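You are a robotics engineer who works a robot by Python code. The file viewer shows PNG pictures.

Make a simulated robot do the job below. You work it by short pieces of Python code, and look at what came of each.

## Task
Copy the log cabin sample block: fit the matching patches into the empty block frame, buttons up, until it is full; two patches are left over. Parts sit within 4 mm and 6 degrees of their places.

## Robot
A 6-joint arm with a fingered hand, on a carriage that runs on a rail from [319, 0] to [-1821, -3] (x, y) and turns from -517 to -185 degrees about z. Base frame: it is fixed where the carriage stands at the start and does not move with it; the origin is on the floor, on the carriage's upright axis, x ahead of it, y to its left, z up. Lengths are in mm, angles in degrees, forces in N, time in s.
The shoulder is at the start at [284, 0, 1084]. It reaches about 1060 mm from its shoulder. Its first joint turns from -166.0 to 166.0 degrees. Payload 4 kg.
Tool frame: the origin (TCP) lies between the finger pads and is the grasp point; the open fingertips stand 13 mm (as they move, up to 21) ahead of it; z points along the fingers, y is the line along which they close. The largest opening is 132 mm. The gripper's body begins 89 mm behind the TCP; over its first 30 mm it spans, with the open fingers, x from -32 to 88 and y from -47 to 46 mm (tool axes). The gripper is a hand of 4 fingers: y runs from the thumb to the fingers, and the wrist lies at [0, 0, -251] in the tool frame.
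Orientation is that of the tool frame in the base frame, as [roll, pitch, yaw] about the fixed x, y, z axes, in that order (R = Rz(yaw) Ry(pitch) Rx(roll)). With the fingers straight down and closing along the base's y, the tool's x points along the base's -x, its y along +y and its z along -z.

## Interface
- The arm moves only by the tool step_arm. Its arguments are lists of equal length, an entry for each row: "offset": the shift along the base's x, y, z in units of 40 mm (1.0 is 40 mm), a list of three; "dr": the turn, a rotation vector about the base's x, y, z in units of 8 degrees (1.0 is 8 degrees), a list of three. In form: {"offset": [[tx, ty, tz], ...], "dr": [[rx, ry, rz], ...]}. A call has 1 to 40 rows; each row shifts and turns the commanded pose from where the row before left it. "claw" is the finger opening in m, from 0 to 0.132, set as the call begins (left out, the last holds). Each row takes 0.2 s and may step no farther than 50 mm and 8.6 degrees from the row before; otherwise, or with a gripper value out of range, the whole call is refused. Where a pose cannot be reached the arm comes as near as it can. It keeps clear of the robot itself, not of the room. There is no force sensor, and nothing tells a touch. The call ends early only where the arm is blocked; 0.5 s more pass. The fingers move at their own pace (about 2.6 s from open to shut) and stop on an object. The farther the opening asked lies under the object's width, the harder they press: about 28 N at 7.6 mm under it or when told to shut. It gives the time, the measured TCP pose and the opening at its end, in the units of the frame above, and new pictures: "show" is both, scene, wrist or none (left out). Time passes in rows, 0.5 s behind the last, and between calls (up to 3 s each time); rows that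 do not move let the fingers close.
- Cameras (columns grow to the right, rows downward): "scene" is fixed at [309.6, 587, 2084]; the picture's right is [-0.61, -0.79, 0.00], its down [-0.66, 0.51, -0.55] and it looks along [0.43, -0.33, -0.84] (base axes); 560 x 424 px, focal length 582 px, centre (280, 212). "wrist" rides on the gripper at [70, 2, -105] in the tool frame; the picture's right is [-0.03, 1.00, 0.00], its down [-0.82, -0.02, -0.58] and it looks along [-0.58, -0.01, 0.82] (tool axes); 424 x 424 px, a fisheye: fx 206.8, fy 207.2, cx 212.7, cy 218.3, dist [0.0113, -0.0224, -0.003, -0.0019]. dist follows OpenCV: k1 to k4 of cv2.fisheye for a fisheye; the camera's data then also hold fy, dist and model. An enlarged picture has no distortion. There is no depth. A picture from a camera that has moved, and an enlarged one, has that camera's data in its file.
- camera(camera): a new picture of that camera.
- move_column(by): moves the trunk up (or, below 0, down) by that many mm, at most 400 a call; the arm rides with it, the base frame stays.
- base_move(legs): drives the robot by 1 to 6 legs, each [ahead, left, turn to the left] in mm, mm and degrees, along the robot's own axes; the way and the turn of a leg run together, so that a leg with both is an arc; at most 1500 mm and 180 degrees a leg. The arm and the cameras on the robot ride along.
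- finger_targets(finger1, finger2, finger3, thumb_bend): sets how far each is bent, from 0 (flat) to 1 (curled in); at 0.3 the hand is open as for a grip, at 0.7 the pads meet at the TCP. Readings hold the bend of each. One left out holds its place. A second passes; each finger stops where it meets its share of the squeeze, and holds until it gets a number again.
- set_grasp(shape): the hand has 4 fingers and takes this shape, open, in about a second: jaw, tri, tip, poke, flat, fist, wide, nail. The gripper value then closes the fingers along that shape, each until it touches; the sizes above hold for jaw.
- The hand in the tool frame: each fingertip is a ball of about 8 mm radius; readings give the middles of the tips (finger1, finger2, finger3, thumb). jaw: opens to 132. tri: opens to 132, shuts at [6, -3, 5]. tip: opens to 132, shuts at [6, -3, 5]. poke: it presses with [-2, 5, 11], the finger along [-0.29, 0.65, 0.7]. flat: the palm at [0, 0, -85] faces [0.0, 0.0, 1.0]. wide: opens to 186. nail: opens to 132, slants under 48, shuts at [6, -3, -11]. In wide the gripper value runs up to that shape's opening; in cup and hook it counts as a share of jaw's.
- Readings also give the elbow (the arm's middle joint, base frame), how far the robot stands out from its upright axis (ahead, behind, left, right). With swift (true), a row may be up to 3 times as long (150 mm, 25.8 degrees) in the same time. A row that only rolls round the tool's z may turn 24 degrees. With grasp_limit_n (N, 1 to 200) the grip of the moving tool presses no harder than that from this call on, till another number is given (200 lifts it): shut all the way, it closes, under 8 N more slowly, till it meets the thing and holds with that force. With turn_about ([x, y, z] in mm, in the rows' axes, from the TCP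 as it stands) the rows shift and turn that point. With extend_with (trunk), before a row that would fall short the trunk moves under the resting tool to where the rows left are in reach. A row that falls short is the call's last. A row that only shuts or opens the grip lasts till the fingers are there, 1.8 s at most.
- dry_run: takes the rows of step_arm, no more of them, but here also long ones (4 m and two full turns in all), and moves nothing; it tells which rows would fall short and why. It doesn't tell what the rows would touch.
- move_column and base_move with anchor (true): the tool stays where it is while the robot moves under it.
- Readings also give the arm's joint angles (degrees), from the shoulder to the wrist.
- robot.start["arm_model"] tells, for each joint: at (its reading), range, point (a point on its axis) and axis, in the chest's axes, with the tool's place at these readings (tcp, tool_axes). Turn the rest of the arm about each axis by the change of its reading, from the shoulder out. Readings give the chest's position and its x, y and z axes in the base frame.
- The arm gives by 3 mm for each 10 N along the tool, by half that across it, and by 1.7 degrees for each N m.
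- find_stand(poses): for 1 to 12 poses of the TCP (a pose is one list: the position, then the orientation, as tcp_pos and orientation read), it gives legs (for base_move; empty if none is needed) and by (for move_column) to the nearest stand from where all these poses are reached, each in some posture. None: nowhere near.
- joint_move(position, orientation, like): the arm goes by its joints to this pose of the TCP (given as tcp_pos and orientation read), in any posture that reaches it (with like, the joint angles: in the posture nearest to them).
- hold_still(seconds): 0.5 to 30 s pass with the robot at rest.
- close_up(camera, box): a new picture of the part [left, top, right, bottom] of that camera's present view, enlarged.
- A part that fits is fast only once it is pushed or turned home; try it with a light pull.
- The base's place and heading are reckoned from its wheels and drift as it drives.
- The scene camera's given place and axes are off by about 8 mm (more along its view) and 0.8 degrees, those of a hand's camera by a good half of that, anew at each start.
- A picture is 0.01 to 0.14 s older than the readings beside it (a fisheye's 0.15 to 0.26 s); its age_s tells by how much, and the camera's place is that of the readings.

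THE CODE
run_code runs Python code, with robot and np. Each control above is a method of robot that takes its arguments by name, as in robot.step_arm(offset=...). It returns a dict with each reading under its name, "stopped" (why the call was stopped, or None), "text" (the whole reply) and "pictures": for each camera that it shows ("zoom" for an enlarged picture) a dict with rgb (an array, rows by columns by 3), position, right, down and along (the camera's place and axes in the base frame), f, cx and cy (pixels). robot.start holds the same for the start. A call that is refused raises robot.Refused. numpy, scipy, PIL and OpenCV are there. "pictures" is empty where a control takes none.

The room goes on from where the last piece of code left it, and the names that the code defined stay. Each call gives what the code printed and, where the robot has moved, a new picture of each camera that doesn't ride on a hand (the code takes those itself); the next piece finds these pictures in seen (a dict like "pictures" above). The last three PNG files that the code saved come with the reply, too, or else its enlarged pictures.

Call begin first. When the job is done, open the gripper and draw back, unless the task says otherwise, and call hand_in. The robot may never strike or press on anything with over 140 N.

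Request:
begin()

```text
The code runs in /workdir/runs/start0.
t: 0.0
tcp_pos: [688.6, -292.1, 1163.2]
orientation: [180.0, -0.1, 180.0]
width: 131.8
shape: jaw
bend: [0.3, 0.3, 0.3, 0.3]
fingertips: [[18.2, 74.1, 5.4], [-18.1, 73.7, 4.9], [-18.2, -73.2, 5.1], [17.4, -74.5, 4.8]]
joint angles: [35.8, 12.2, 0.0, 95.3, 0.0, 72.5, -125.8]
elbow: [387.5, -74.0, 1491.4]
trunk travel left (down, up): [-400.0, 228.0]
robot x, y, heading: [-1.1, 1.2, -0.1]
stands out: [745.0, 2051.0, 248.0, 375.0]
chest position: [282.9, -0.5, 1084.2]
chest axes: [[1.0, 0.0, 0.0], [0.0, 1.0, 0.0], [0.0, 0.0, 1.0]]
at 0 s; pictures: scene
```

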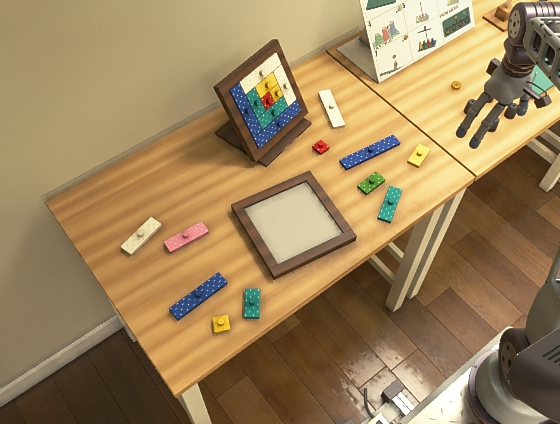

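```python
import json
print({k:(v if k!='pictures' else None) for k,v in robot.start.items()})
from PIL import Image
p=robot.start['pictures']['scene']
print({k:v for k,v in p.items() if k!='rgb'})
r=robot.close_up(camera='scene',box=[200,30,330,170])
Image.fromarray(r['pictures']['zoom']['rgb']).save('a.png')
print({k:v for k,v in r['pictures']['zoom'].items() if k!='rgb'}, r['pictures']['zoom']['rgb'].shape)
r=robot.close_up(camera='scene',box=[300,80,450,240])
Image.fromarray(r['pictures']['zoom']['rgb']).save('b.png')
r=robot.close_up(camera='scene',box=[110,190,290,350])
Image.fromarray(r['pictures']['zoom']['rgb']).save('c.png')
```

```text
{'stopped': None, 'text': 't: 0.0\ntcp_pos: [688.6, -292.1, 1163.2]\norientation: [180.0, -0.1, 180.0]\nwidth: 131.8\nshape: jaw\nbend: [0.3, 0.3, 0.3, 0.3]\nfingertips: [[18.2, 74.1, 5.4], [-18.1, 73.7, 4.9], [-18.2, -73.2, 5.1], [17.4, -74.5, 4.8]]\njoint angles: [35.8, 12.2, 0.0, 95.3, 0.0, 72.5, -125.8]\nelbow: [387.5, -74.0, 1491.4]\ntrunk travel left (down, up): [-400.0, 228.0]\nrobot x, y, heading: [-1.1, 1.2, -0.1]\nstands out: [745.0, 2051.0, 248.0, 375.0]\nchest position: [282.9, -0.5, 1084.2]\nchest axes: [[1.0, 0.0, 0.0], [0.0, 1.0, 0.0], [0.0, 0.0, 1.0]]', 't': 0.0, 'tcp_pos': [688.6, -292.1, 1163.2], 'orientation': [180.0, -0.1, 180.0], 'width': 131.8, 'shape': 'jaw', 'bend': [0.3, 0.3, 0.3, 0.3], 'fingertips': [[18.2, 74.1, 5.4], [-18.1, 73.7, 4.9], [-18.2, -73.2, 5.1], [17.4, -74.5, 4.8]], 'joint angles': [35.8, 12.2, 0.0, 95.3, 0.0, 72.5, -125.8], 'elbow': [387.5, -74.0, 1491.4], 'trunk travel left (down, up)': [-400.0, 228.0], 'robot x, y, heading': [-1.1, 1.2, -0.1], 'stands out': [745.0, 2051.0, 248.0, 375.0], 'chest position': [282.9, -0.5, 1084.2], 'chest axes': [[1.0, 0.0, 0.0], [0.0, 1.0, 0.0], [0.0, 0.0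, 1.0]], 'pictures': None, 'arm_model': {'at': [35.8, 12.24, 0.0, 95.31, -0.01, 72.45, -125.8], 'range': [[-164.0, 164.0], [-84.0, 118.0], [0.0, 0.0], [2.0, 147.0], [-164.0, 164.0], [-115.0, 115.0], [-172.0, 172.0]], 'point': [[0.0, 0.0, -162.5], [0.0, 0.0, 0.0], [21.9, -15.8, 124.3], [104.7, -75.5, 405.9], [207.5, -149.7, 407.8], [405.2, -292.2, 330.7], [405.2, -292.3, 260.7]], 'axis': [[0.0, 0.0, -1.0], [0.5849, 0.8111, 0.0], [0.0, 0.0, 0.0], [0.5849, 0.8111, 0.0], [0.7733, -0.5577, -0.3016], [0.5849, 0.8111, -0.0001], [-0.0001, 0.0, -1.0]], 'slides': [False, False, False, False, False, False, False], 'tcp': [405.2, -292.3, 79.3], 'tool_axes': [[-1.0, 0.0, 0.0001], [0.0, 1.0, 0.0], [-0.0001, 0.0, -1.0]]}}
{'position': array([ 309.6,  587. , 2084. ]), 'right': array([-0.6124, -0.7905,  0.    ]), 'down': array([-0.6624,  0.5132, -0.5458]), 'along': array([ 0.4315, -0.3343, -0.8379]), 'f': 582.5, 'cx': 280.0, 'cy': 212.0, 'age_s': 0.1}
{'position': array([ 309.6,  587. , 2084. ]), 'right': array([-0.6124, -0.7905,  0.    ]), 'down': array([-0.6624,  0.5132, -0.5458]), 'along': array([ 0.4315, -0.3343, -0.8379]), 'f': 1764.0, 'cx': 325.4, 'cy': 551.2, 'age_s': 0.1} (424, 560, 3)
at 0 s; pictures: a.png, b.png, c.png
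```

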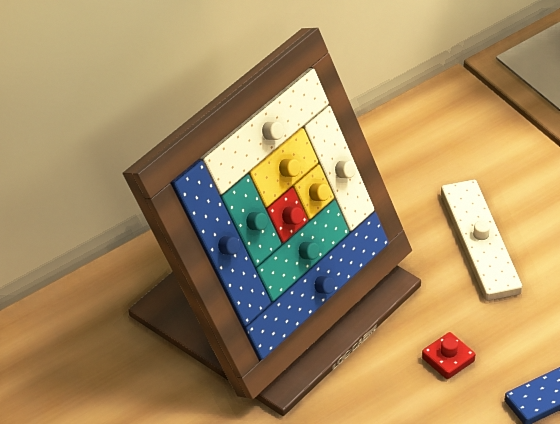

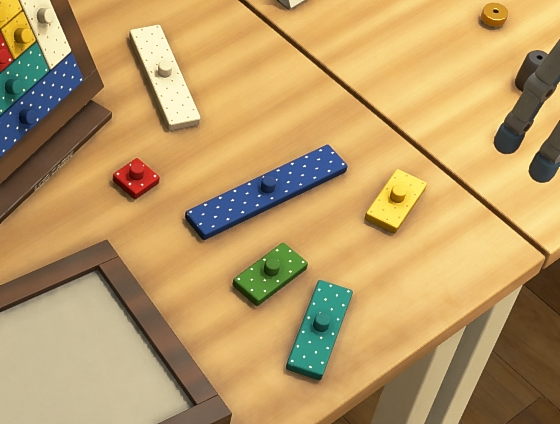

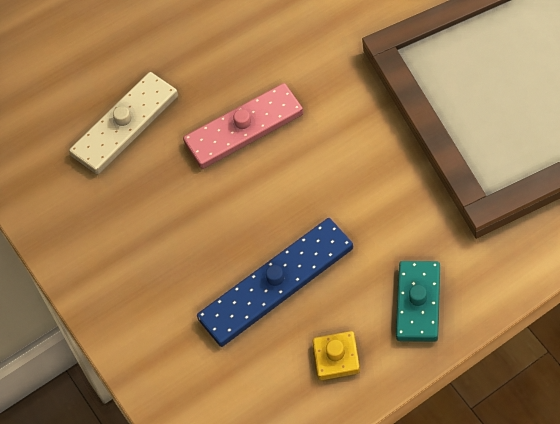

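```python
import cv2
from scipy.spatial.transform import Rotation as Rot
def save(p,name,scale=1):
    im=Image.fromarray(p['rgb'] if isinstance(p,dict) else p)
    if scale!=1: im=im.resize((int(im.width*scale),int(im.height*scale)),Image.LANCZOS)
    im.save(name)
r=robot.camera(camera='wrist')
print(r['text'])
w0=r['pictures']['wrist']
print({k:v for k,v in w0.items() if k!='rgb'})
save(w0,'a.png',2)
```

```text
taken
{'position': array([ 619.5, -288.7, 1269.8]), 'right': array([2.430e-02, 9.997e-01, 3.000e-04]), 'down': array([ 0.8165, -0.0201,  0.577 ]), 'along': array([ 0.5768, -0.0139, -0.8168]), 'f': 206.8, 'cx': 212.7, 'cy': 218.3, 'fy': 207.2, 'dist': array([ 0.0113, -0.0224, -0.003 , -0.0019]), 'model': 'fisheye', 'age_s': 0.206}
at 0 s; pictures: a.png
```

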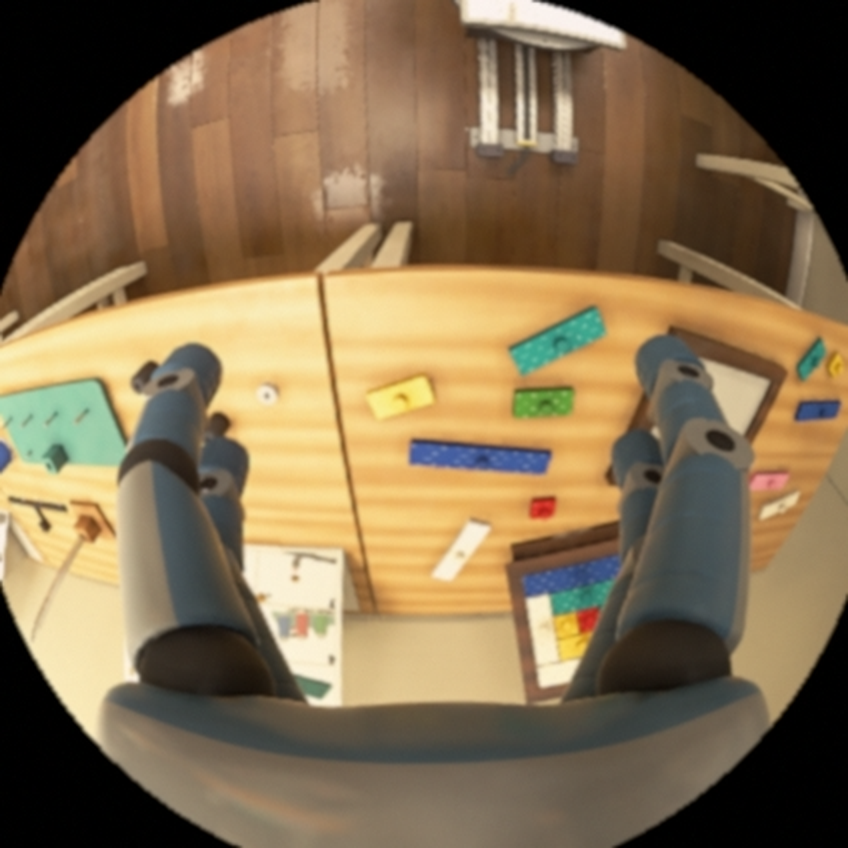

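```python
def ray(p,u,v):
    if p.get('model')=='fisheye':
        K=np.array([[p['f'],0,p['cx']],[0,p['fy'],p['cy']],[0,0,1.]])
        xd=(u-p['cx'])/p['f']; yd=(v-p['cy'])/p['fy']; td=np.hypot(xd,yd); th=td
        k=p['dist']
        for _ in range(20):
            f=th*(1+k[0]*th**2+k[1]*th**4+k[2]*th**6+k[3]*th**8)-td
            df=1+3*k[0]*th**2+5*k[1]*th**4+7*k[2]*th**6+9*k[3]*th**8
            th-=f/df
        s=np.sin(th)/max(td,1e-9)
        d=np.array([xd*s,yd*s,np.cos(th)])
    else:
        d=np.array([(u-p['cx'])/p['f'],(v-p['cy'])/p['f'],1.])
    d=d[0]*np.array(p['right'])+d[1]*np.array(p['down'])+d[2]*np.array(p['along'])
    return np.array(p['position'],float),d/np.linalg.norm(d)
def proj(p,X):
    X=np.asarray(X,float); d=X-np.array(p['position'])
    x=d@np.array(p['right']); y=d@np.array(p['down']); z=d@np.array(p['along'])
    if p.get('model')=='fisheye':
        r=np.hypot(x,y); th=np.arctan2(r,z); k=p['dist']
        td=th*(1+k[0]*th**2+k[1]*th**4+k[2]*th**6+k[3]*th**8)
        s=td/np.maximum(r,1e-9)
        return np.stack([p['cx']+p['f']*x*s,p['cy']+p['fy']*y*s],-1)
    return np.stack([p['cx']+p['f']*x/z,p['cy']+p['f']*y/z],-1)
def onz(p,u,v,z):
    o,d=ray(p,u,v); return o+d*(z-o[2])/d[2]
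def tri(obs):
    A=np.zeros((3,3));b=np.zeros(3)
    rs=[ray(*o) for o in obs]
    for o,d in rs:
        M=np.eye(3)-np.outer(d,d);A+=M;b+=M@o
    X=np.linalg.solve(A,b)
    return X,[float(np.linalg.norm(np.cross(X-o,d))) for o,d in rs]
s0=robot.start['pictures']['scene']
for n,a,b in [('yel2',(419.5,154),(201,200)),('green',(372.5,181),(273,203)),('teal3',(390.5,202.5),(281.5,172.5)),('blue5',(370,151),(241.5,230)),('red',(321,145),(272,255)),('white4',(331.5,107),(230.5,277))]:
    print(n,tri([(s0,*a),(w0,*b)]))
```

```text
yel2 (array([ 865.10040769, -322.29277618,  844.76388519]), [0.6507313158909628, 0.6507313158911333])
green (array([ 869.25275151, -151.03549316,  858.41510267]), [0.2070234275513233, 0.20702342755138756])
teal3 (array([ 790.87188287, -140.93051376,  858.74342374]), [0.6967930392345701, 0.6967930392344636])
blue5 (array([ 954.04697045, -221.18221759,  848.7980698 ]), [1.6115451061434294, 1.6115451061433348])
red (array([1046.87284076, -125.21798242,  855.24622518]), [0.7282118260896658, 0.7282118260896525])
white4 (array([1140.36014238, -243.17852092,  852.51313072]), [3.386694850048013, 3.3866948500478613])
at 0 s; pictures: none, as the robot has not moved
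```

```python
for n,a in dict(yel2=(419.5,154),green=(372.5,181),teal3=(390.5,202.5),blue5=(370,151),red=(321,145),white4=(331.5,107),white3=(140,233),pink=(186,234),blue4=(198.5,293),yel1=(221,322),teal2=(252,301),f1=(310,171),f2=(356,237),f3=(274,277),f4=(232,205),stand1=(276,40),stand2=(262,166),stand3=(310,122)).items():
    print(n,onz(s0,*a,854).round(0))
print(tri([(s0,276,40),(w0,266,355)]))
def R_of(o): return Rot.from_euler('xyz',o,degrees=True)
state={}
def upd(r):
    state['pos']=np.array(r['tcp_pos']);state['R']=R_of(r['orientation']);state['r']=r
    return r
upd(robot.start)
def Rdown(yaw): return Rot.from_euler('z',yaw,degrees=True)*R_of([180,0,180])
cmd={'pos':state['pos'].copy(),'R':Rdown(0)}
def rows(pos,R,step=40,astep=8):
    d=np.array(pos,float)-cmd['pos']; rv=(R*cmd['R'].inv()).as_rotvec(degrees=True)
    n=max(1,int(np.ceil(np.linalg.norm(d)/step)),int(np.ceil(np.linalg.norm(rv)/astep)))
    return [list(d/n/40)]*n,[list(rv/n/8)]*n
for P in [(900,90,1100),(900,90,860),(1140,-243,860),(1080,380,860),(780,330,860),(790,-140,860)]:
    o,d=rows(P,Rdown(0))
    print(P,robot.dry_run(offset=o,dr=d)['text'])
```

```text
yel2 [ 860. -315.  854.]
green [ 871. -154.  854.]
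teal3 [ 793. -144.  854.]
blue5 [ 950. -217.  854.]
red [1047. -125.  854.]
white4 [1136. -239.  854.]
white3 [1105.  407.  854.]
pink [1034.  319.  854.]
blue4 [882. 382. 854.]
yel1 [791. 381. 854.]
teal2 [790. 296. 854.]
f1 [997. -46. 854.]
f2 [771.  -6. 854.]
f3 [808. 219. 854.]
f4 [1034.  180.  854.]
stand1 [1457. -286.  854.]
stand2 [1088.   45.  854.]
stand3 [1129. -155.  854.]
(array([1257.27448021, -137.14566192, 1078.37955681]), [9.28740137056254, 9.28740137056206])
(900, 90, 1100) every row is in reach
fingertips at the last pose, as now bent (base frame): [[882.0, 163.0, 1095.0], [918.0, 163.0, 1095.0], [918.0, 15.0, 1095.0], [882.0, 15.0, 1095.0]]
(900, 90, 860) every row is in reach
fingertips at the last pose, as now bent (base frame): [[882.0, 164.0, 855.0], [918.0, 164.0, 855.0], [918.0, 16.0, 855.0], [882.0, 16.0, 855.0]]
(1140, -243, 860) would fall short: row 11, 12, 13, 14 (row 11: the arm is stretched; short by 3.0 mm and 0.0 degrees; no clear posture reaches the last pose from here; with extend_with the robot looks for a place from which the rows are in reach)
fingertips at the last pose, as now bent (base frame): [[1122.0, -169.0, 855.0], [1158.0, -169.0, 855.0], [1158.0, -317.0, 855.0], [1122.0, -317.0, 855.0]]
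(1080, 380, 860) would fall short: row 19, 20, 21 (row 19: the arm is stretched; short by 27.0 mm and 0.0 degrees; no clear posture reaches the last pose from here; with extend_with the robot looks for a place from which the rows are in reach)
fingertips at the last pose, as now bent (base frame): [[1062.0, 454.0, 856.0], [1098.0, 454.0, 856.0], [1098.0, 306.0, 856.0], [1062.0, 306.0, 856.0]]
(780, 330, 860) every row is in reach
fingertips at the last pose, as now bent (base frame): [[763.0, 405.0, 856.0], [799.0, 405.0, 856.0], [799.0, 257.0, 856.0], [763.0, 257.0, 856.0]]
(790, -140, 860) every row is in reach
fingertips at the last pose, as now bent (base frame): [[773.0, -66.0, 855.0], [809.0, -66.0, 855.0], [809.0, -214.0, 855.0], [773.0, -214.0, 855.0]]
at 0 s; pictures: scene
```

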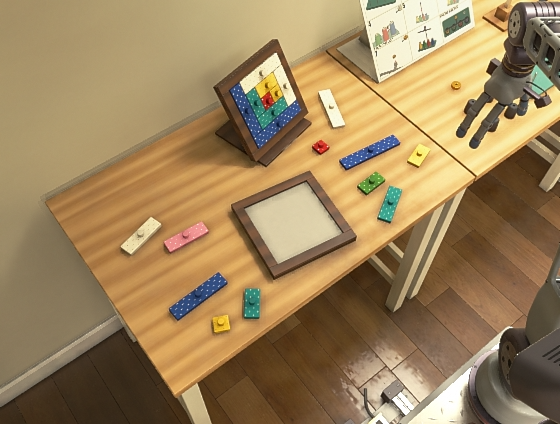

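```python
poses=[[1140,-243,855,180,0,180],[1105,407,855,180,0,180],[1105,407,960,180,0,180],[1140,-243,960,180,0,180],[790,296,855,180,0,180],[790,-144,855,180,0,180],[820,80,855,180,0,180],[750,80,1100,180,0,180]]
r=robot.find_stand(poses=poses);print(r['text'])
r=robot.close_up(camera='scene',box=[330,250,560,424]);save(r['pictures']['zoom'],'a.png')
```

```text
legs: [[298.5, 0.5, 0.0]]
by: -200.0
at 0 s; pictures: scene, a.png
```

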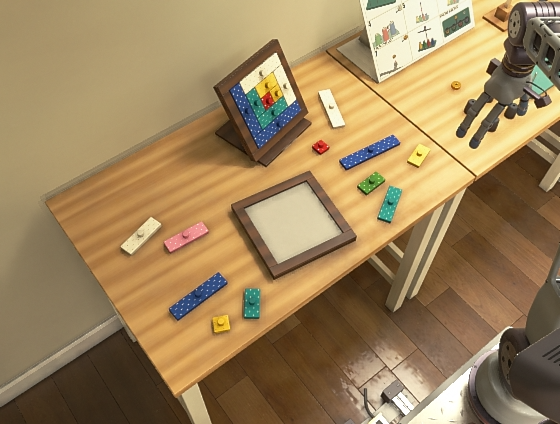

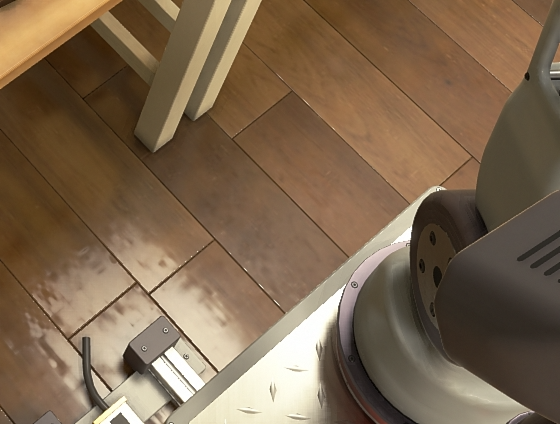

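```python
r=upd(robot.base_move(legs=[[140,0,0]]));print(r['text'])
cmd={'pos':state['pos'].copy(),'R':state['R']}
for P in [(900,90,1100),(1140,-243,850),(1105,407,850),(1105,407,960),(780,330,850),(790,-140,850),(800,80,850),(750,80,1050)]:
    o,d=rows(P,Rdown(0))
    print(P,robot.dry_run(offset=o,dr=d)['text'].split('\n')[0])
```

```text
t: 1.5
tcp_pos: [827.7, -292.4, 1163.6]
orientation: [180.0, -0.1, 180.0]
width: 131.8
shape: jaw
bend: [0.3, 0.3, 0.3, 0.3]
fingertips: [[18.2, 74.1, 5.4], [-18.1, 73.7, 4.9], [-18.2, -73.2, 5.1], [17.4, -74.5, 4.8]]
joint angles: [35.8, 12.2, 0.0, 95.3, 0.0, 72.5, -125.8]
elbow: [530.3, -75.8, 1491.2]
trunk travel left (down, up): [-400.0, 228.0]
robot x, y, heading: [137.6, 1.5, 0.1]
stands out: [745.0, 2190.0, 248.0, 375.0]
chest position: [421.9, -0.6, 1084.2]
chest axes: [[1.0, 0.0, 0.0], [0.0, 1.0, 0.0], [0.0, 0.0, 1.0]]
(900, 90, 1100) every row is in reach
(1140, -243, 850) every row is in reach
(1105, 407, 850) every row is in reach
(1105, 407, 960) every row is in reach
(780, 330, 850) every row is in reach
(790, -140, 850) every row is in reach
(800, 80, 850) every row is in reach
(750, 80, 1050) every row is in reach
at 2 s; pictures: scene
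```

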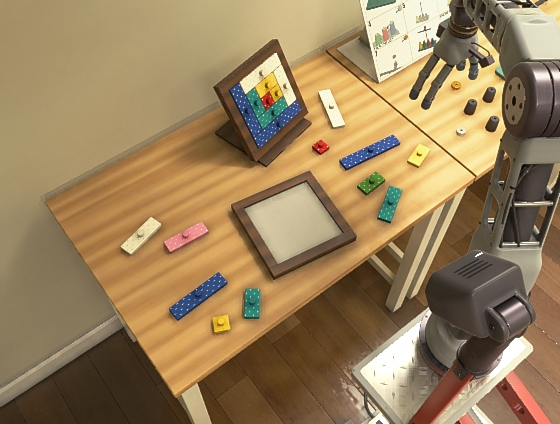

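```python
def go(pos,R=None,claw=None,step=40,astep=8,pad=0,**kw):
    if R is None: R=cmd['R']
    o,d=rows(pos,R,step,astep)
    o=o+[[0,0,0]]*pad; d=d+[[0,0,0]]*pad
    if claw is not None: kw['claw']=claw
    r=upd(robot.step_arm(offset=o,dr=d,**kw))
    cmd['pos']=np.array(pos,float);cmd['R']=R
    if r['stopped']: 
        print('STOPPED',r['stopped']); 
    return r
def st():
    r=state['r'];print('t',r['t'],'pos',r['tcp_pos'],'ori',r['orientation'],'w',r['width'],'cmd',cmd['pos'].round(1))
def wr(): return robot.camera(camera='wrist')['pictures']['wrist']
def zoom(box,cam='wrist'): return robot.close_up(camera=cam,box=[float(b) for b in box])['pictures']['zoom']
go((850,87,1050),Rdown(0));st()
w1=wr();save(w1,'a.png',2)
c=proj(w1,(900,87,845));print(c)
z1=zoom([c[0]-85,c[1]-85,c[0]+85,c[1]+85]);save(z1,'b.png',1.5)
print({k:v for k,v in z1.items() if k!='rgb'},z1['rgb'].shape)
```

```text
t 4.0 pos [850.8, 86.8, 1051.3] ori [-179.8, 0.0, 180.0] w 131.8 cmd [ 850.   87. 1050.]
[213.51126984 165.93936045]
{'position': array([ 781.9,   90.2, 1156.2]), 'right': array([ 0.0259,  0.9997, -0.0046]), 'down': array([ 0.8164, -0.0185,  0.5773]), 'along': array([ 0.577 , -0.0187, -0.8166]), 'f': 405.2, 'cx': 209.5, 'cy': 349.0, 'age_s': 0.18} (424, 424, 3)
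at 4 s; pictures: scene, a.png, b.png
```

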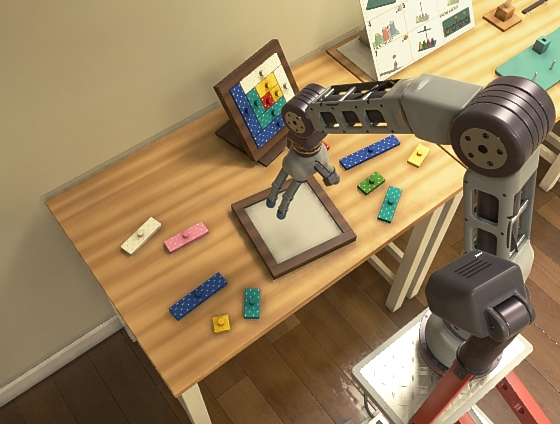

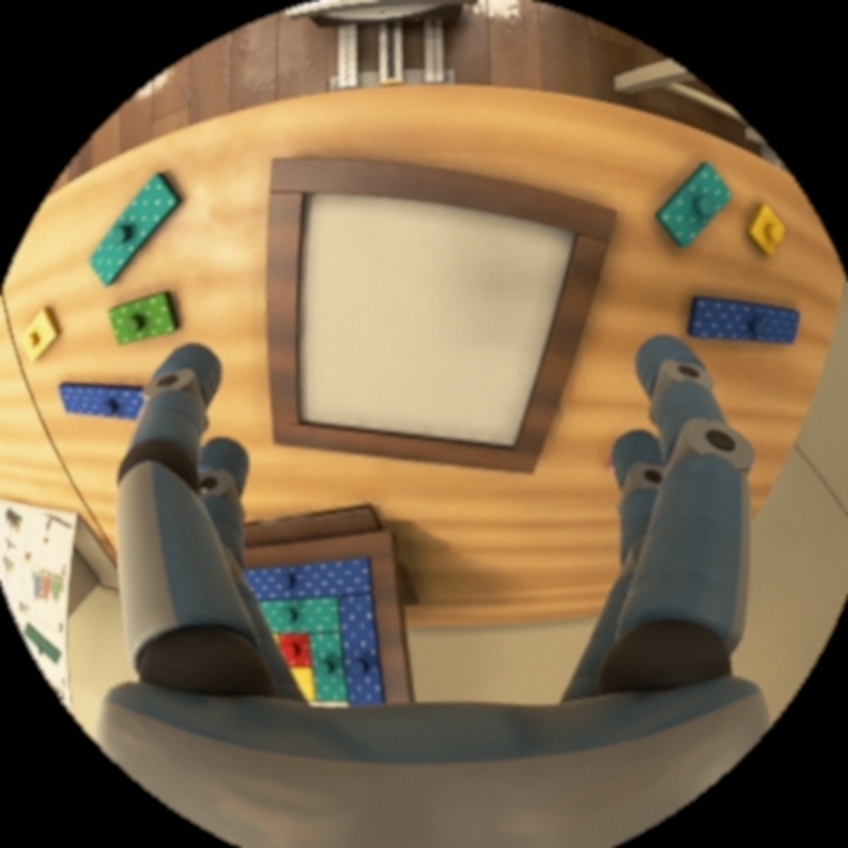

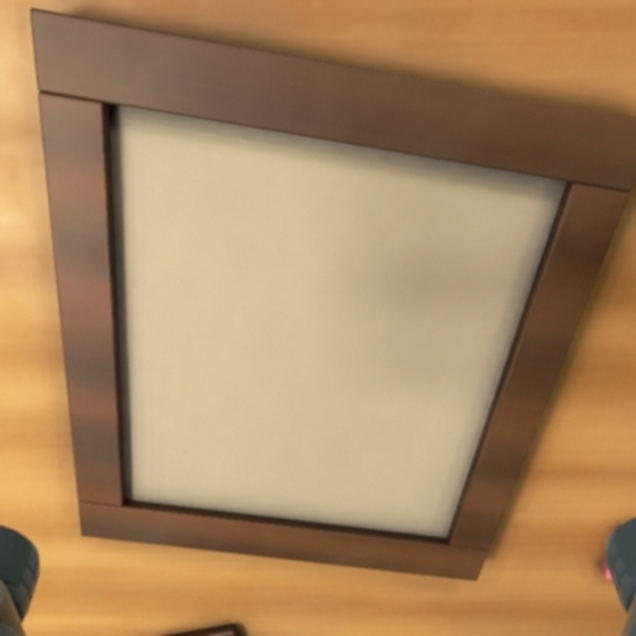

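```python
print(state['r']['joint angles'])
def zoom_at(w,pts,margin=6,minhalf=20):
    uv=proj(w,np.array(pts,float)); lo=uv.min(0)-margin; hi=uv.max(0)+margin
    c=(lo+hi)/2; h=max((hi-lo).max()/2,minhalf)
    box=[c[0]-h,c[1]-h,c[0]+h,c[1]+h]
    box=[min(max(b,0),424) for b in box]
    return zoom(box)
FC=np.array([902,87,848.])
outer=np.array([[997,-46,850],[771,-6,850],[808,219,850],[1034,180,850.]])
views=[]
def view(pos,R):
    go(pos,R,pad=1); r=state['r']; w=wr(); z=zoom_at(w,outer)
    views.append(dict(pos=np.array(r['tcp_pos']),ori=r['orientation'],w=w,z=z)); st(); print(r['joint angles'])
def Rt(yaw,tilt): return Rot.from_euler('z',yaw,degrees=True)*Rot.from_euler('y',tilt,degrees=True)*R_of([180,0,180])
for yaw,back,zz,tilt in [(0,30,1020,0),(50,20,1020,0),(-10,-40,1040,20),(-55,20,1000,0),(-100,20,1020,0),(-145,0,1020,0),(-190,0,1020,0)]:
    a=np.radians(yaw)
    view((FC[0]-back*np.cos(a),FC[1]-back*np.sin(a),zz),Rt(yaw,tilt))
def mosaic(ims,n,name,scale=1):
    ims=[i['rgb'] if isinstance(i,dict) else i for i in ims]
    h=max(i.shape[0] for i in ims);w=max(i.shape[1] for i in ims)
    M=np.zeros((h*((len(ims)+n-1)//n),w*n,3),np.uint8)
    for k,i in enumerate(ims): M[(k//n)*h:(k//n)*h+i.shape[0],(k%n)*w:(k%n)*w+i.shape[1]]=i
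    save(M,name,scale)
mosaic([v['z'] for v in views],3,'a.png')
```

```text
[-11.6, 9.9, 0.0, 116.9, -0.3, 53.3, -78.2]
t 4.7 pos [873.1, 87.3, 1020.3] ori [180.0, 0.0, -180.0] w 131.8 cmd [ 872.   87. 1020.]
[-10.9, 14.7, 0.0, 115.7, 0.0, 49.6, -79.1]
t 6.6 pos [888.7, 70.5, 1019.5] ori [179.8, 0.1, -130.1] w 131.8 cmd [ 889.1   71.7 1020. ]
[-8.6, 16.3, 0.0, 113.4, 0.2, 50.5, -131.4]
t 8.7 pos [941.2, 80.2, 1039.1] ori [-180.0, -20.0, 170.0] w 131.8 cmd [ 941.4   80.1 1040. ]
[-6.1, 31.8, 0.0, 87.3, 5.5, 80.1, -75.8]
t 10.7 pos [890.4, 102.7, 1000.7] ori [-180.0, 0.1, 124.7] w 131.8 cmd [ 890.5  103.4 1000. ]
[-12.4, 18.4, 0.0, 113.7, 0.0, 47.8, -22.4]
t 12.3 pos [905.4, 105.3, 1020.4] ori [180.0, 0.0, 80.0] w 131.8 cmd [ 905.5  106.7 1020. ]
[-12.4, 18.7, 0.0, 109.6, 0.0, 51.7, 22.4]
t 14.0 pos [901.3, 86.9, 1019.7] ori [-179.9, 0.1, 34.9] w 131.8 cmd [ 902.   87. 1020.]
[-10.1, 17.9, 0.0, 110.9, 0.2, 51.3, 65.0]
t 15.7 pos [901.2, 87.2, 1020.0] ori [-179.7, 0.0, -9.9] w 131.8 cmd [ 902.   87. 1020.]
[-10.1, 17.8, 0.0, 111.0, 0.3, 51.1, 109.8]
at 16 s; pictures: scene, a.png
```

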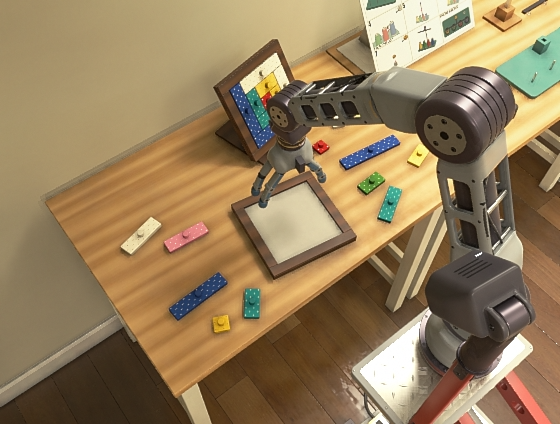

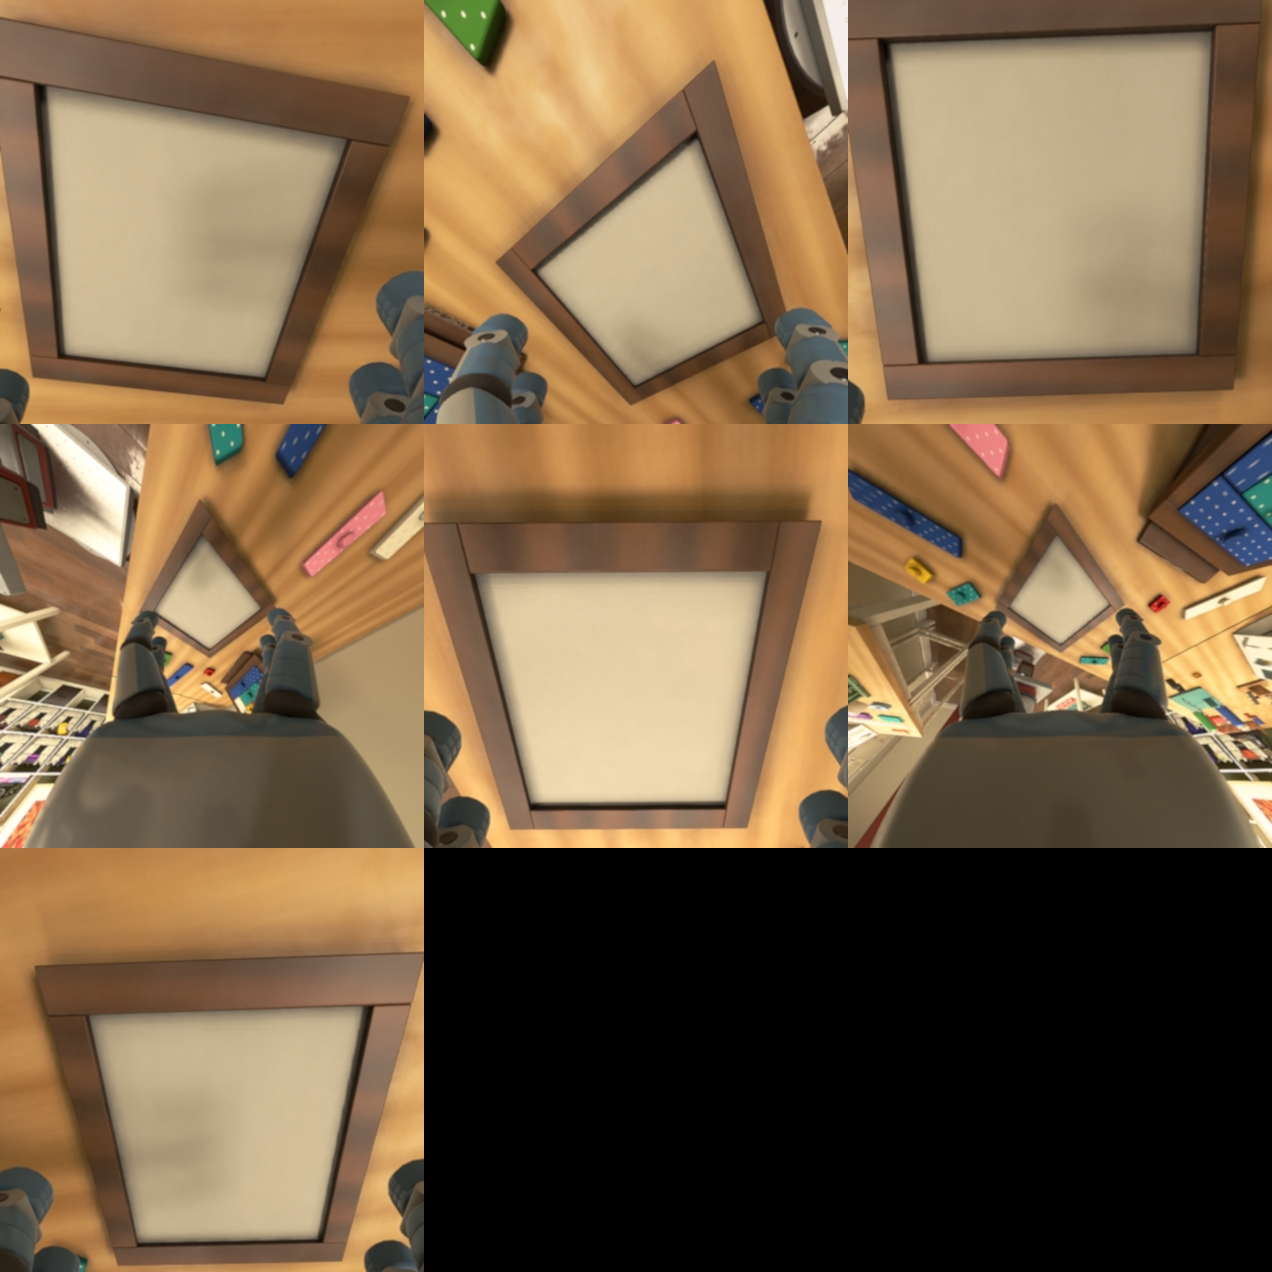

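```python
np.set_printoptions(precision=3,suppress=True,linewidth=160)
cm=[]
for yaw,back,zz,tilt in [(0,30,1020,0),(50,20,1020,0),(-10,-40,1040,20),(-55,20,1000,0),(-100,20,1020,0),(-145,0,1020,0),(-190,0,1020,0)]:
    a=np.radians(yaw); cm.append((np.array((FC[0]-back*np.cos(a),FC[1]-back*np.sin(a),zz)),Rt(yaw,tilt)))
def camR(p): return np.array([p['right'],p['down'],p['along']]).T
for v,c in zip(views,cm):
    v['cpos'],v['cR']=c
    R=R_of(v['ori']); w=v['w']
    print('read',R.inv().apply(w['position']-v['pos']),Rot.from_matrix(R.inv().as_matrix()@camR(w)).as_rotvec(degrees=True),'| cmd',c[1].inv().apply(w['position']-c[0]),Rot.from_matrix(c[1].inv().as_matrix()@camR(w)).as_rotvec(degrees=True), np.abs(v['z']['position']-w['position']).max(), v['z']['f'])
```

```text
read [  70.6    2.4 -105. ] [-27.391 -28.     88.31 ] | cmd [  69.5    2.7 -105.3] [-27.391 -28.     88.31 ] 0.0 342.3
read [  68.193    1.622 -106.914] [-27.206 -28.004  88.343] | cmd [  69.566    0.951 -106.3  ] [-27.421 -27.962  88.484] 0.0 224.9
read [  70.196    2.217 -105.026] [-27.462 -28.053  88.252] | cmd [  70.089    2.327 -104.106] [-27.462 -28.053  88.252] 0.0 442.6
read [  70.177    0.797 -105.423] [-27.337 -27.931  88.246] | cmd [  69.87     0.668 -106.   ] [-27.361 -28.1    88.516] 0.0 98.8
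read [  70.962    0.485 -106.3  ] [-27.35  -28.025  88.278] | cmd [  69.575    0.655 -106.7  ] [-27.35  -28.025  88.278] 0.0 330.7
read [  68.897    2.162 -105.724] [-27.259 -28.035  88.249] | cmd [  68.447    2.148 -105.3  ] [-27.243 -28.218  88.296] 0.0 98.8
read [  69.554    3.043 -105.517] [-27.432 -28.124  88.274] | cmd [  68.737    3.416 -105.5  ] [-27.219 -28.318  88.084] 0.0 304.7
at 16 s; pictures: none, as the robot has not moved
```

```python
Z=[v['z'] for v in views]
# outer top corners: A near-right(-x,-y), B near-left, C far-left, D far-right
A=tri([(Z[1],714-424,62),(Z[3],210,651-424) if False else (Z[4],511-424,828-424),(Z[6],342,1260-848)]);print(A)
B=tri([(Z[0],409,97),(Z[4],425-424-10,521-424),(Z[6],117,1264-848)][::2]);print(B)
C=tri([(Z[0],284,403),(Z[2],1232-848,389),(Z[6],36,966-848),(Z[1],631-424,404)]);print(C)
D=tri([(Z[0],33,375),(Z[2],888-848,399),(Z[1],497-424,261),(Z[4],747-424,827-424)]);print(D)
ci=tri([(Z[0],267,379),(Z[2],1200-848,355),(Z[6],86,1015-848)]);print(ci)
di=tri([(Z[0],58,358),(Z[2],919-848,365),(Z[4],724-424,809-424)]);print(di)
ai=tri([(Z[0],34,84),(Z[2],879-848,39),(Z[4],532-424,811-424)]);print(ai)
bi=tri([(Z[0],351,140),(Z[2],1216-848,24),(Z[4],472-424,572-424)]);print(bi)
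save(Z[0],'a.png',2.5);save(Z[4],'b.png',2.5)
```

```text
(array([749.882, -15.016, 872.754]), [1.9295625761233506, 2.4866384285713066, 1.4370433255302717])
(array([791.968, 217.827, 875.283]), [1.2606701664503588, 1.2606701664501334])
(array([1021.78 ,  178.558,  874.888]), [2.114816297068115, 0.9666651286870074, 2.84300646230078, 0.41613157525837535])
(array([979.642, -49.627, 882.25 ]), [1.8209450452371445, 1.3489829132908686, 1.6191248178850588, 1.5339954857420142])
(array([994.106, 159.814, 872.835]), [1.7868838793267048, 1.2530042852666072, 2.9017975937617027])
(array([958.999, -20.213, 886.426]), [0.9003593364585728, 2.2916197582427524, 1.7983796581286817])
(array([781.42 ,   8.178, 881.49 ]), [0.22202659129856206, 0.1996031644829777, 0.07505955555451692])
(array([811.501, 190.991, 875.391]), [0.40058250809040896, 2.5169220446761074, 2.188777241596303])
at 16 s; pictures: a.png, b.png
```

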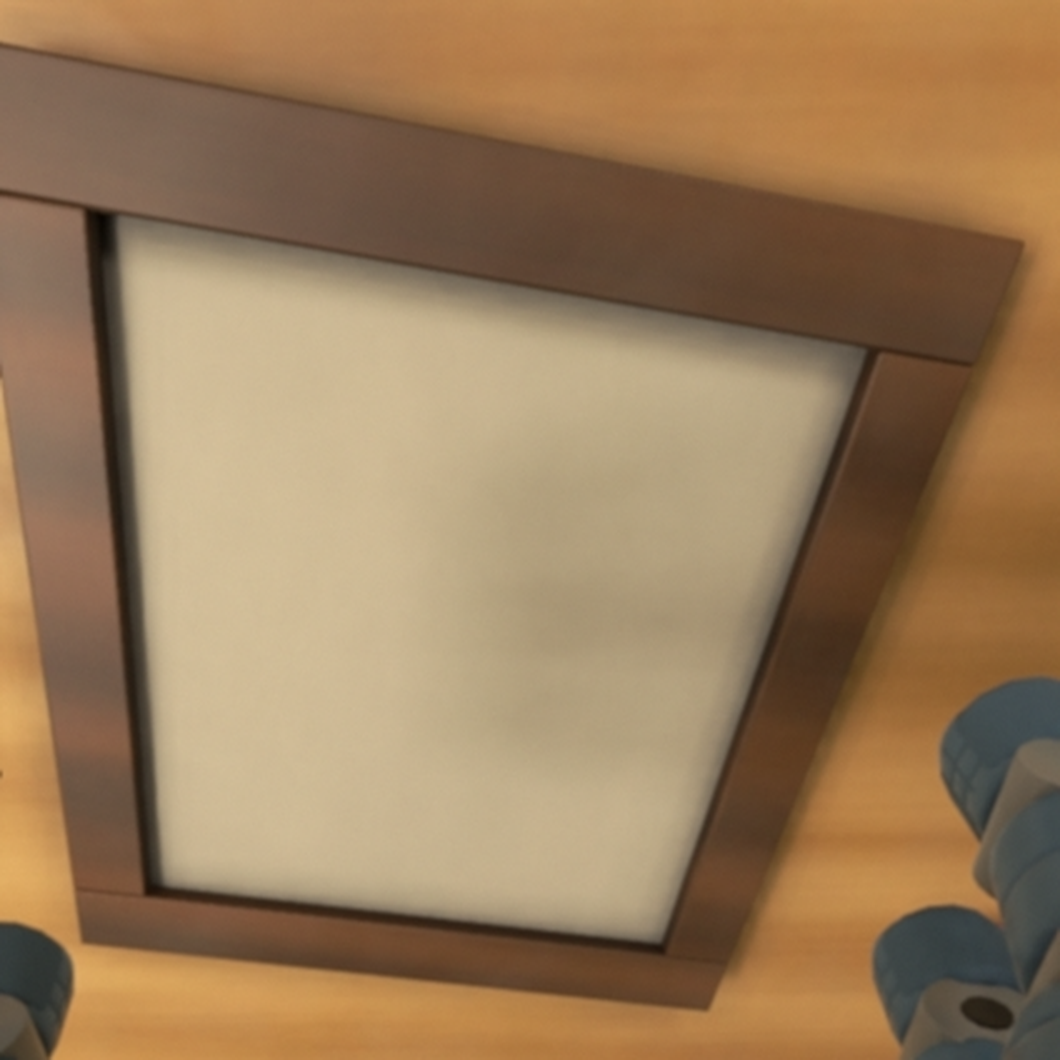

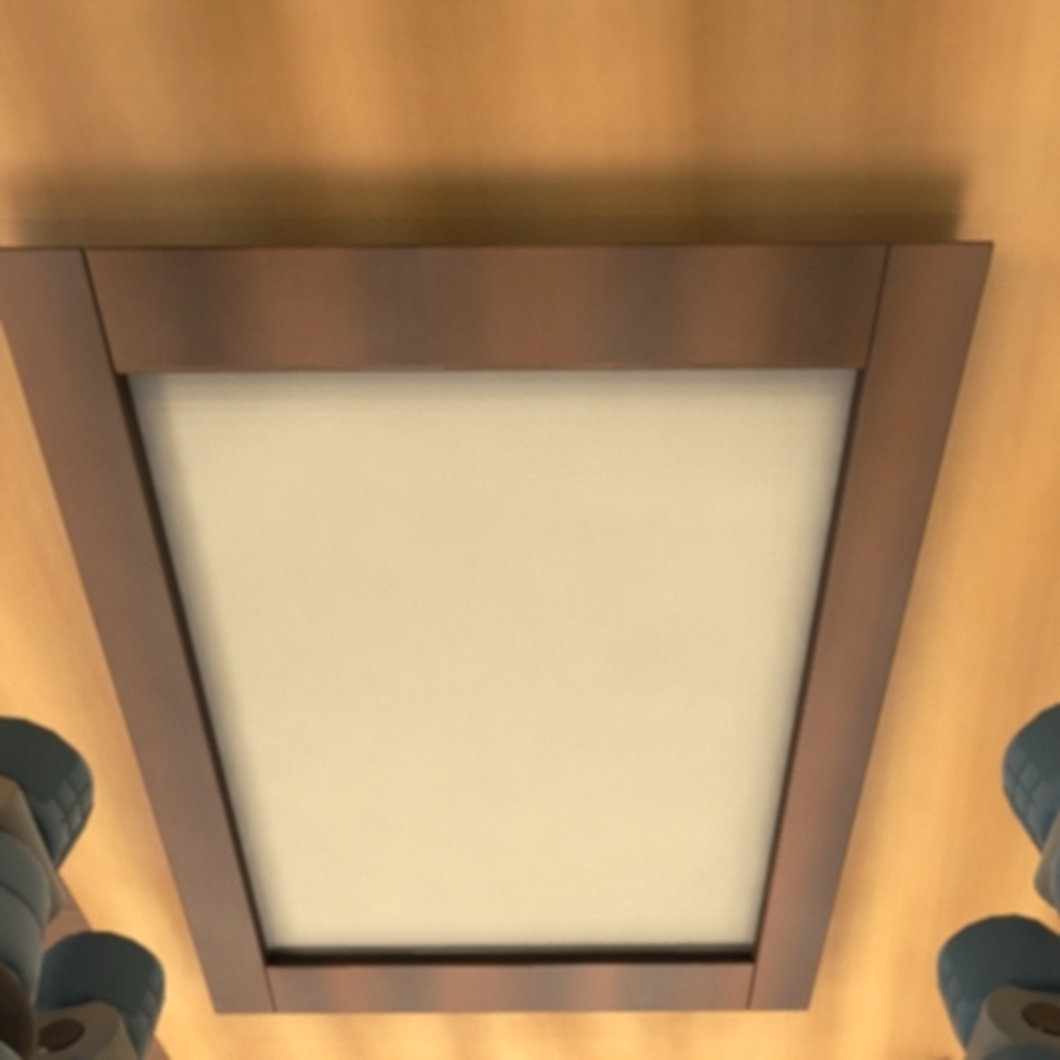

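```python
from scipy.optimize import least_squares
from scipy.ndimage import map_coordinates, gaussian_filter
def corr(p,he,dv=None):
    """apply mount correction he (6, camera frame: t mm, rotvec deg) and optional world-frame perturbation"""
    Rc=camR(p); U,_,Vt=np.linalg.svd(Rc); Rc=U@Vt
    pos=np.array(p['position'],float)+Rc@he[:3]
    Rc=Rc@Rot.from_rotvec(he[3:6],degrees=True).as_matrix()
    if dv is not None:
        pos=pos+dv[:3]; Rc=Rot.from_rotvec(dv[3:6],degrees=True).as_matrix()@Rc
    q=dict(p); q['position']=pos;q['right']=Rc[:,0];q['down']=Rc[:,1];q['along']=Rc[:,2]
    return q
def fpt(F,a,b,dz=0):
    c,s=np.cos(np.radians(F[3])),np.sin(np.radians(F[3]))
    a=np.asarray(a,float);b=np.asarray(b,float)
    return np.stack([F[0]+c*a-s*b,F[1]+s*a+c*b,F[2]+dz+0*a+0*b],-1)
man=[(1,'o',-1,-1,290,62),(4,'o',-1,-1,87,404),(6,'o',-1,-1,342,412),(0,'o',-1,1,409,97),(6,'o',-1,1,117,416),(0,'o',1,1,284,403),(2,'o',1,1,384,389),(6,'o',1,1,36,118),(1,'o',1,1,207,404),(4,'o',1,1,397,97),
(0,'o',1,-1,33,376),(2,'o',1,-1,40,399),(1,'o',1,-1,73,261),(4,'o',1,-1,323,403),(0,'i',1,1,266,381),(2,'i',1,1,352,355),(6,'i',1,1,86,167),(4,'i',1,1,346,147),(0,'i',1,-1,58,358),(2,'i',1,-1,71,365),(4,'i',1,-1,301,385),
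(0,'i',-1,-1,34,84),(2,'i',-1,-1,31,39),(4,'i',-1,-1,107,386),(0,'i',-1,1,351,140),(2,'i',-1,1,368,24),(4,'i',-1,1,47,149),(3,'o',1,1,203,76),(3,'o',-1,-1,210,234),(5,'o',1,1,208,80),(5,'o',-1,-1,214,232)][:27]
def res0(x):
    F=x[:6];he=x[6:12];out=[]
    for i,t,a,b,u,v in man:
        s=F[4] if t=='o' else F[5]
        out+=list(proj(corr(Z[i],he),fpt(F,a*s,b*s))-(u,v))
    return np.r_[out,he[:3]/3,he[3:]/0.4]
s=least_squares(res0,np.r_[886,85,877,-10,116,92,np.zeros(6)]);print(s.x,np.abs(s.fun).max(),s.fun.std())
F=np.r_[s.x[:6],8.];he=s.x[6:12]
def draw(p,polys,scale=2,col=(255,0,255)):
    im=cv2.resize(p['rgb'],None,fx=scale,fy=scale,interpolation=cv2.INTER_CUBIC)
    for P in polys:
        uv=(proj(p,np.array(P))+0.5)*scale-0.5
        cv2.polylines(im,[np.round(uv*16).astype(np.int32)],True,col,1,cv2.LINE_AA,4)
    return im
def sq(F,s,dz=0): return fpt(F,[-s,-s,s,s],[-s,s,s,-s],dz)
mosaic([draw(corr(z,he),[sq(F,F[4]),sq(F,F[5]),sq(F,F[5],-8)],1.2) for z in Z],3,'a.png')
```

```text
[887.26   81.658 881.596  -9.716 114.664  91.358  -1.977  -0.19    0.192  -0.224   0.154  -0.105] 4.92159603024038 1.8812086091781304
at 16 s; pictures: a.png
```

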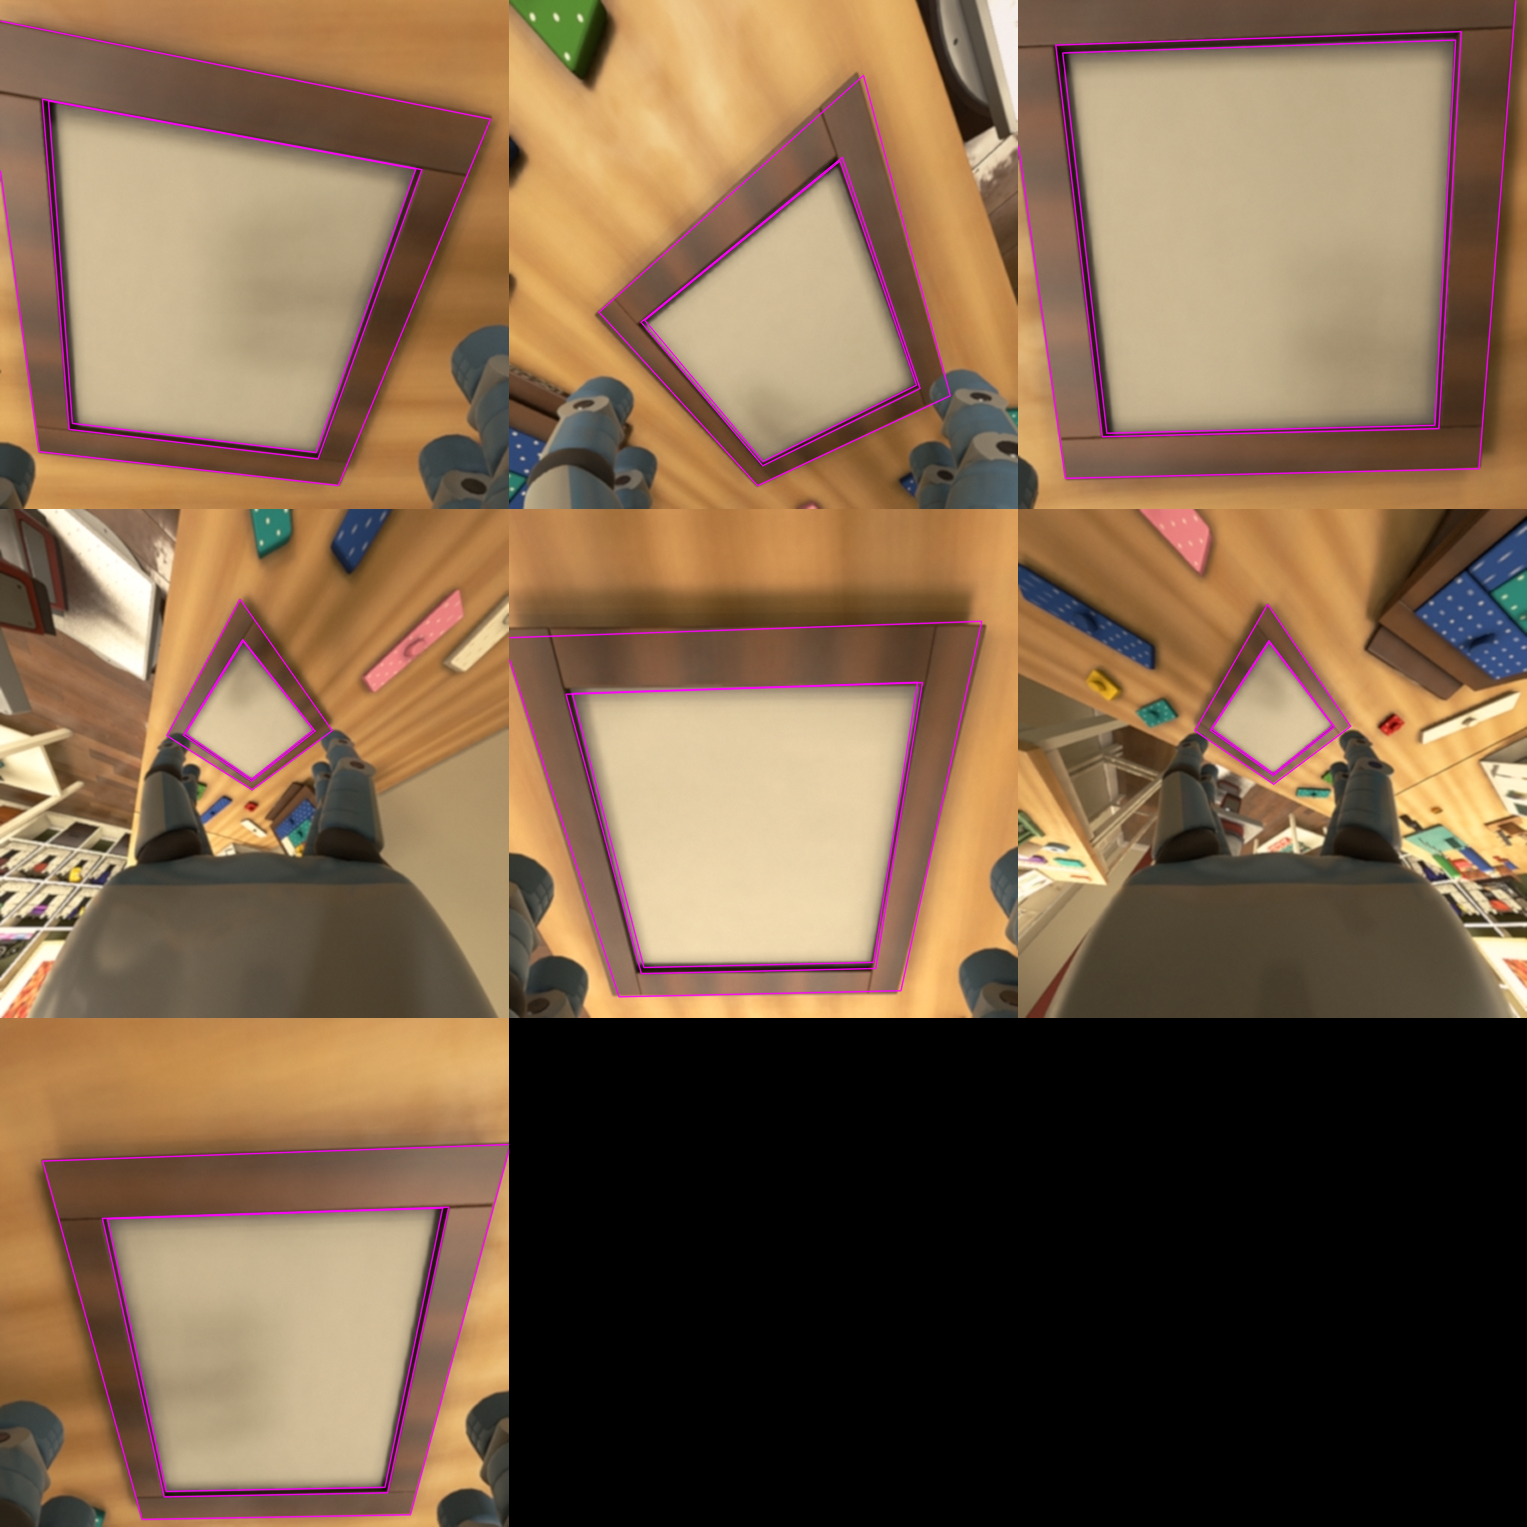

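```python
def edge_pts(p,P0,P1,n=24,half=6,sign=0,chan=None,t0=0.08,t1=0.92,thr=4,sig=0.8):
    """search along the normal of projected segment; normal = left of the direction in image; returns uv,strength,t"""
    img=p['rgb'].astype(float)
    g=img.mean(2) if chan is None else img@np.array(chan,float)
    g=gaussian_filter(g,sig)
    ts=np.linspace(t0,t1,n); P=np.array(P0)[None]+ts[:,None]*(np.array(P1)-np.array(P0))[None]
    uv=proj(p,P); d=proj(p,P+0.01*(np.array(P1)-np.array(P0)))-uv; d/=np.linalg.norm(d,axis=1)[:,None]
    nr=np.stack([d[:,1],-d[:,0]],1); ss=np.arange(-half,half+.01,0.25); out=[]
    H,W=g.shape
    for k in range(n):
        pts=uv[k]+ss[:,None]*nr[k]
        if pts.min()<2 or pts[:,0].max()>W-3 or pts[:,1].max()>H-3: continue
        prof=sum(map_coordinates(g,[(pts+j*d[k])[:,1],(pts+j*d[k])[:,0]],order=3,prefilter=False) for j in(-1.5,0,1.5))/3
        gr=np.gradient(prof,ss); gr=np.abs(gr) if sign==0 else gr*sign
        i=int(np.argmax(gr))
        if i<1 or i>len(ss)-2 or gr[i]<thr: continue
        off=0.5*(gr[i-1]-gr[i+1])/(gr[i-1]-2*gr[i]+gr[i+1]-1e-9)
        out.append((*(uv[k]+(ss[i]+0.25*off)*nr[k]),gr[i],ts[k]))
    return np.array(out).reshape(-1,4)
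def line_res(p,P0,P1,uv):
    a,b=proj(p,np.array([P0,P1])); d=(b-a)/np.linalg.norm(b-a)
    return (uv[:,0]-a[0])*d[1]-(uv[:,1]-a[1])*d[0]
def frame_edges(F,campos):
    """visible silhouette edges: list of (kind,side,P0,P1)"""
    c,s=np.cos(np.radians(F[3])),np.sin(np.radians(F[3])); d=campos[:2]-F[:2]; loc=np.array([c*d[0]+s*d[1],-s*d[0]+c*d[1]])
    nrm=[(-1,0),(0,1),(1,0),(0,-1)]; E=[]
    for k in range(4):
        dist=loc@np.array(nrm[k])
        if dist<F[4]+3: E.append(('o',k))
        E.append(('it',k) if dist>F[5] else ('if',k))
    return E
def fedge(F,e):
    S={'o':lambda:sq(F,F[4]),'it':lambda:sq(F,F[5]),'if':lambda:sq(F,F[5],-F[6])}[e[0]]()
    return S[e[1]],S[(e[1]+1)%4]
def measure_frame(p,F,half=6):
    obs=[]
    for e in frame_edges(F,p['position']):
        P0,P1=fedge(F,e); uv=edge_pts(p,P0,P1,half=half,thr=5)
        if len(uv)>6: obs.append((e,uv))
    return obs
use=[0,1,2,4,6]
OB={}
for i in use:
    dv=np.zeros(6)
    for half in (8,4):
        ob=measure_frame(corr(Z[i],he,dv),F,half)
        f=lambda x:np.concatenate([line_res(corr(Z[i],he,x),*fedge(F,e),uv) for e,uv in ob])
        s=least_squares(f,dv,loss='soft_l1',f_scale=0.3);dv=s.x
    OB[i]=ob
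    print(i,dv,np.median(np.abs(s.fun)),[(e,round(float(np.median(line_res(corr(Z[i],he,dv),*fedge(F,e),uv))),2)) for e,uv in ob])
```

```text
0 [-6.649  3.341 -6.488 -0.354 -1.63  -0.393] 0.2913376237838037 [(('o', 0), 0.37), (('if', 0), -0.26), (('o', 1), 0.12), (('if', 1), 0.19), (('o', 2), 0.03), (('if', 2), -0.08), (('o', 3), -2.29), (('if', 3), 0.76)]
1 [-3.077  1.559 -2.804  0.218 -0.125 -0.614] 0.09522201411864906 [(('o', 0), 0.06), (('if', 0), -0.16), (('o', 1), 0.02), (('if', 1), 0.1), (('o', 2), 0.0), (('if', 2), -0.1), (('o', 3), -0.06), (('if', 3), 1.35)]
2 [ 0.915 -0.91  -0.982  0.213  0.136 -0.325] 0.13659331335642122 [(('if', 0), -0.02), (('if', 1), 0.01), (('o', 2), 0.32), (('if', 2), -0.4), (('o', 3), -0.04)]
4 [-1.071  1.628 -3.425 -0.401 -0.004  1.297] 0.19498787810610452 [(('o', 0), 0.17), (('if', 0), 0.14), (('o', 1), -0.3), (('it', 1), 0.09), (('o', 2), 0.45), (('if', 2), -0.08), (('o', 3), 0.09), (('if', 3), -2.71)]
6 [ 1.161  1.624 -1.614 -0.348  0.358 -0.023] 0.36121919049087126 [(('o', 0), -0.12), (('if', 0), 0.23), (('o', 1), 0.59), (('if', 1), -0.45), (('o', 2), 0.61), (('if', 2), -0.99), (('o', 3), -0.13)]
at 16 s; pictures: none, as the robot has not moved
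```

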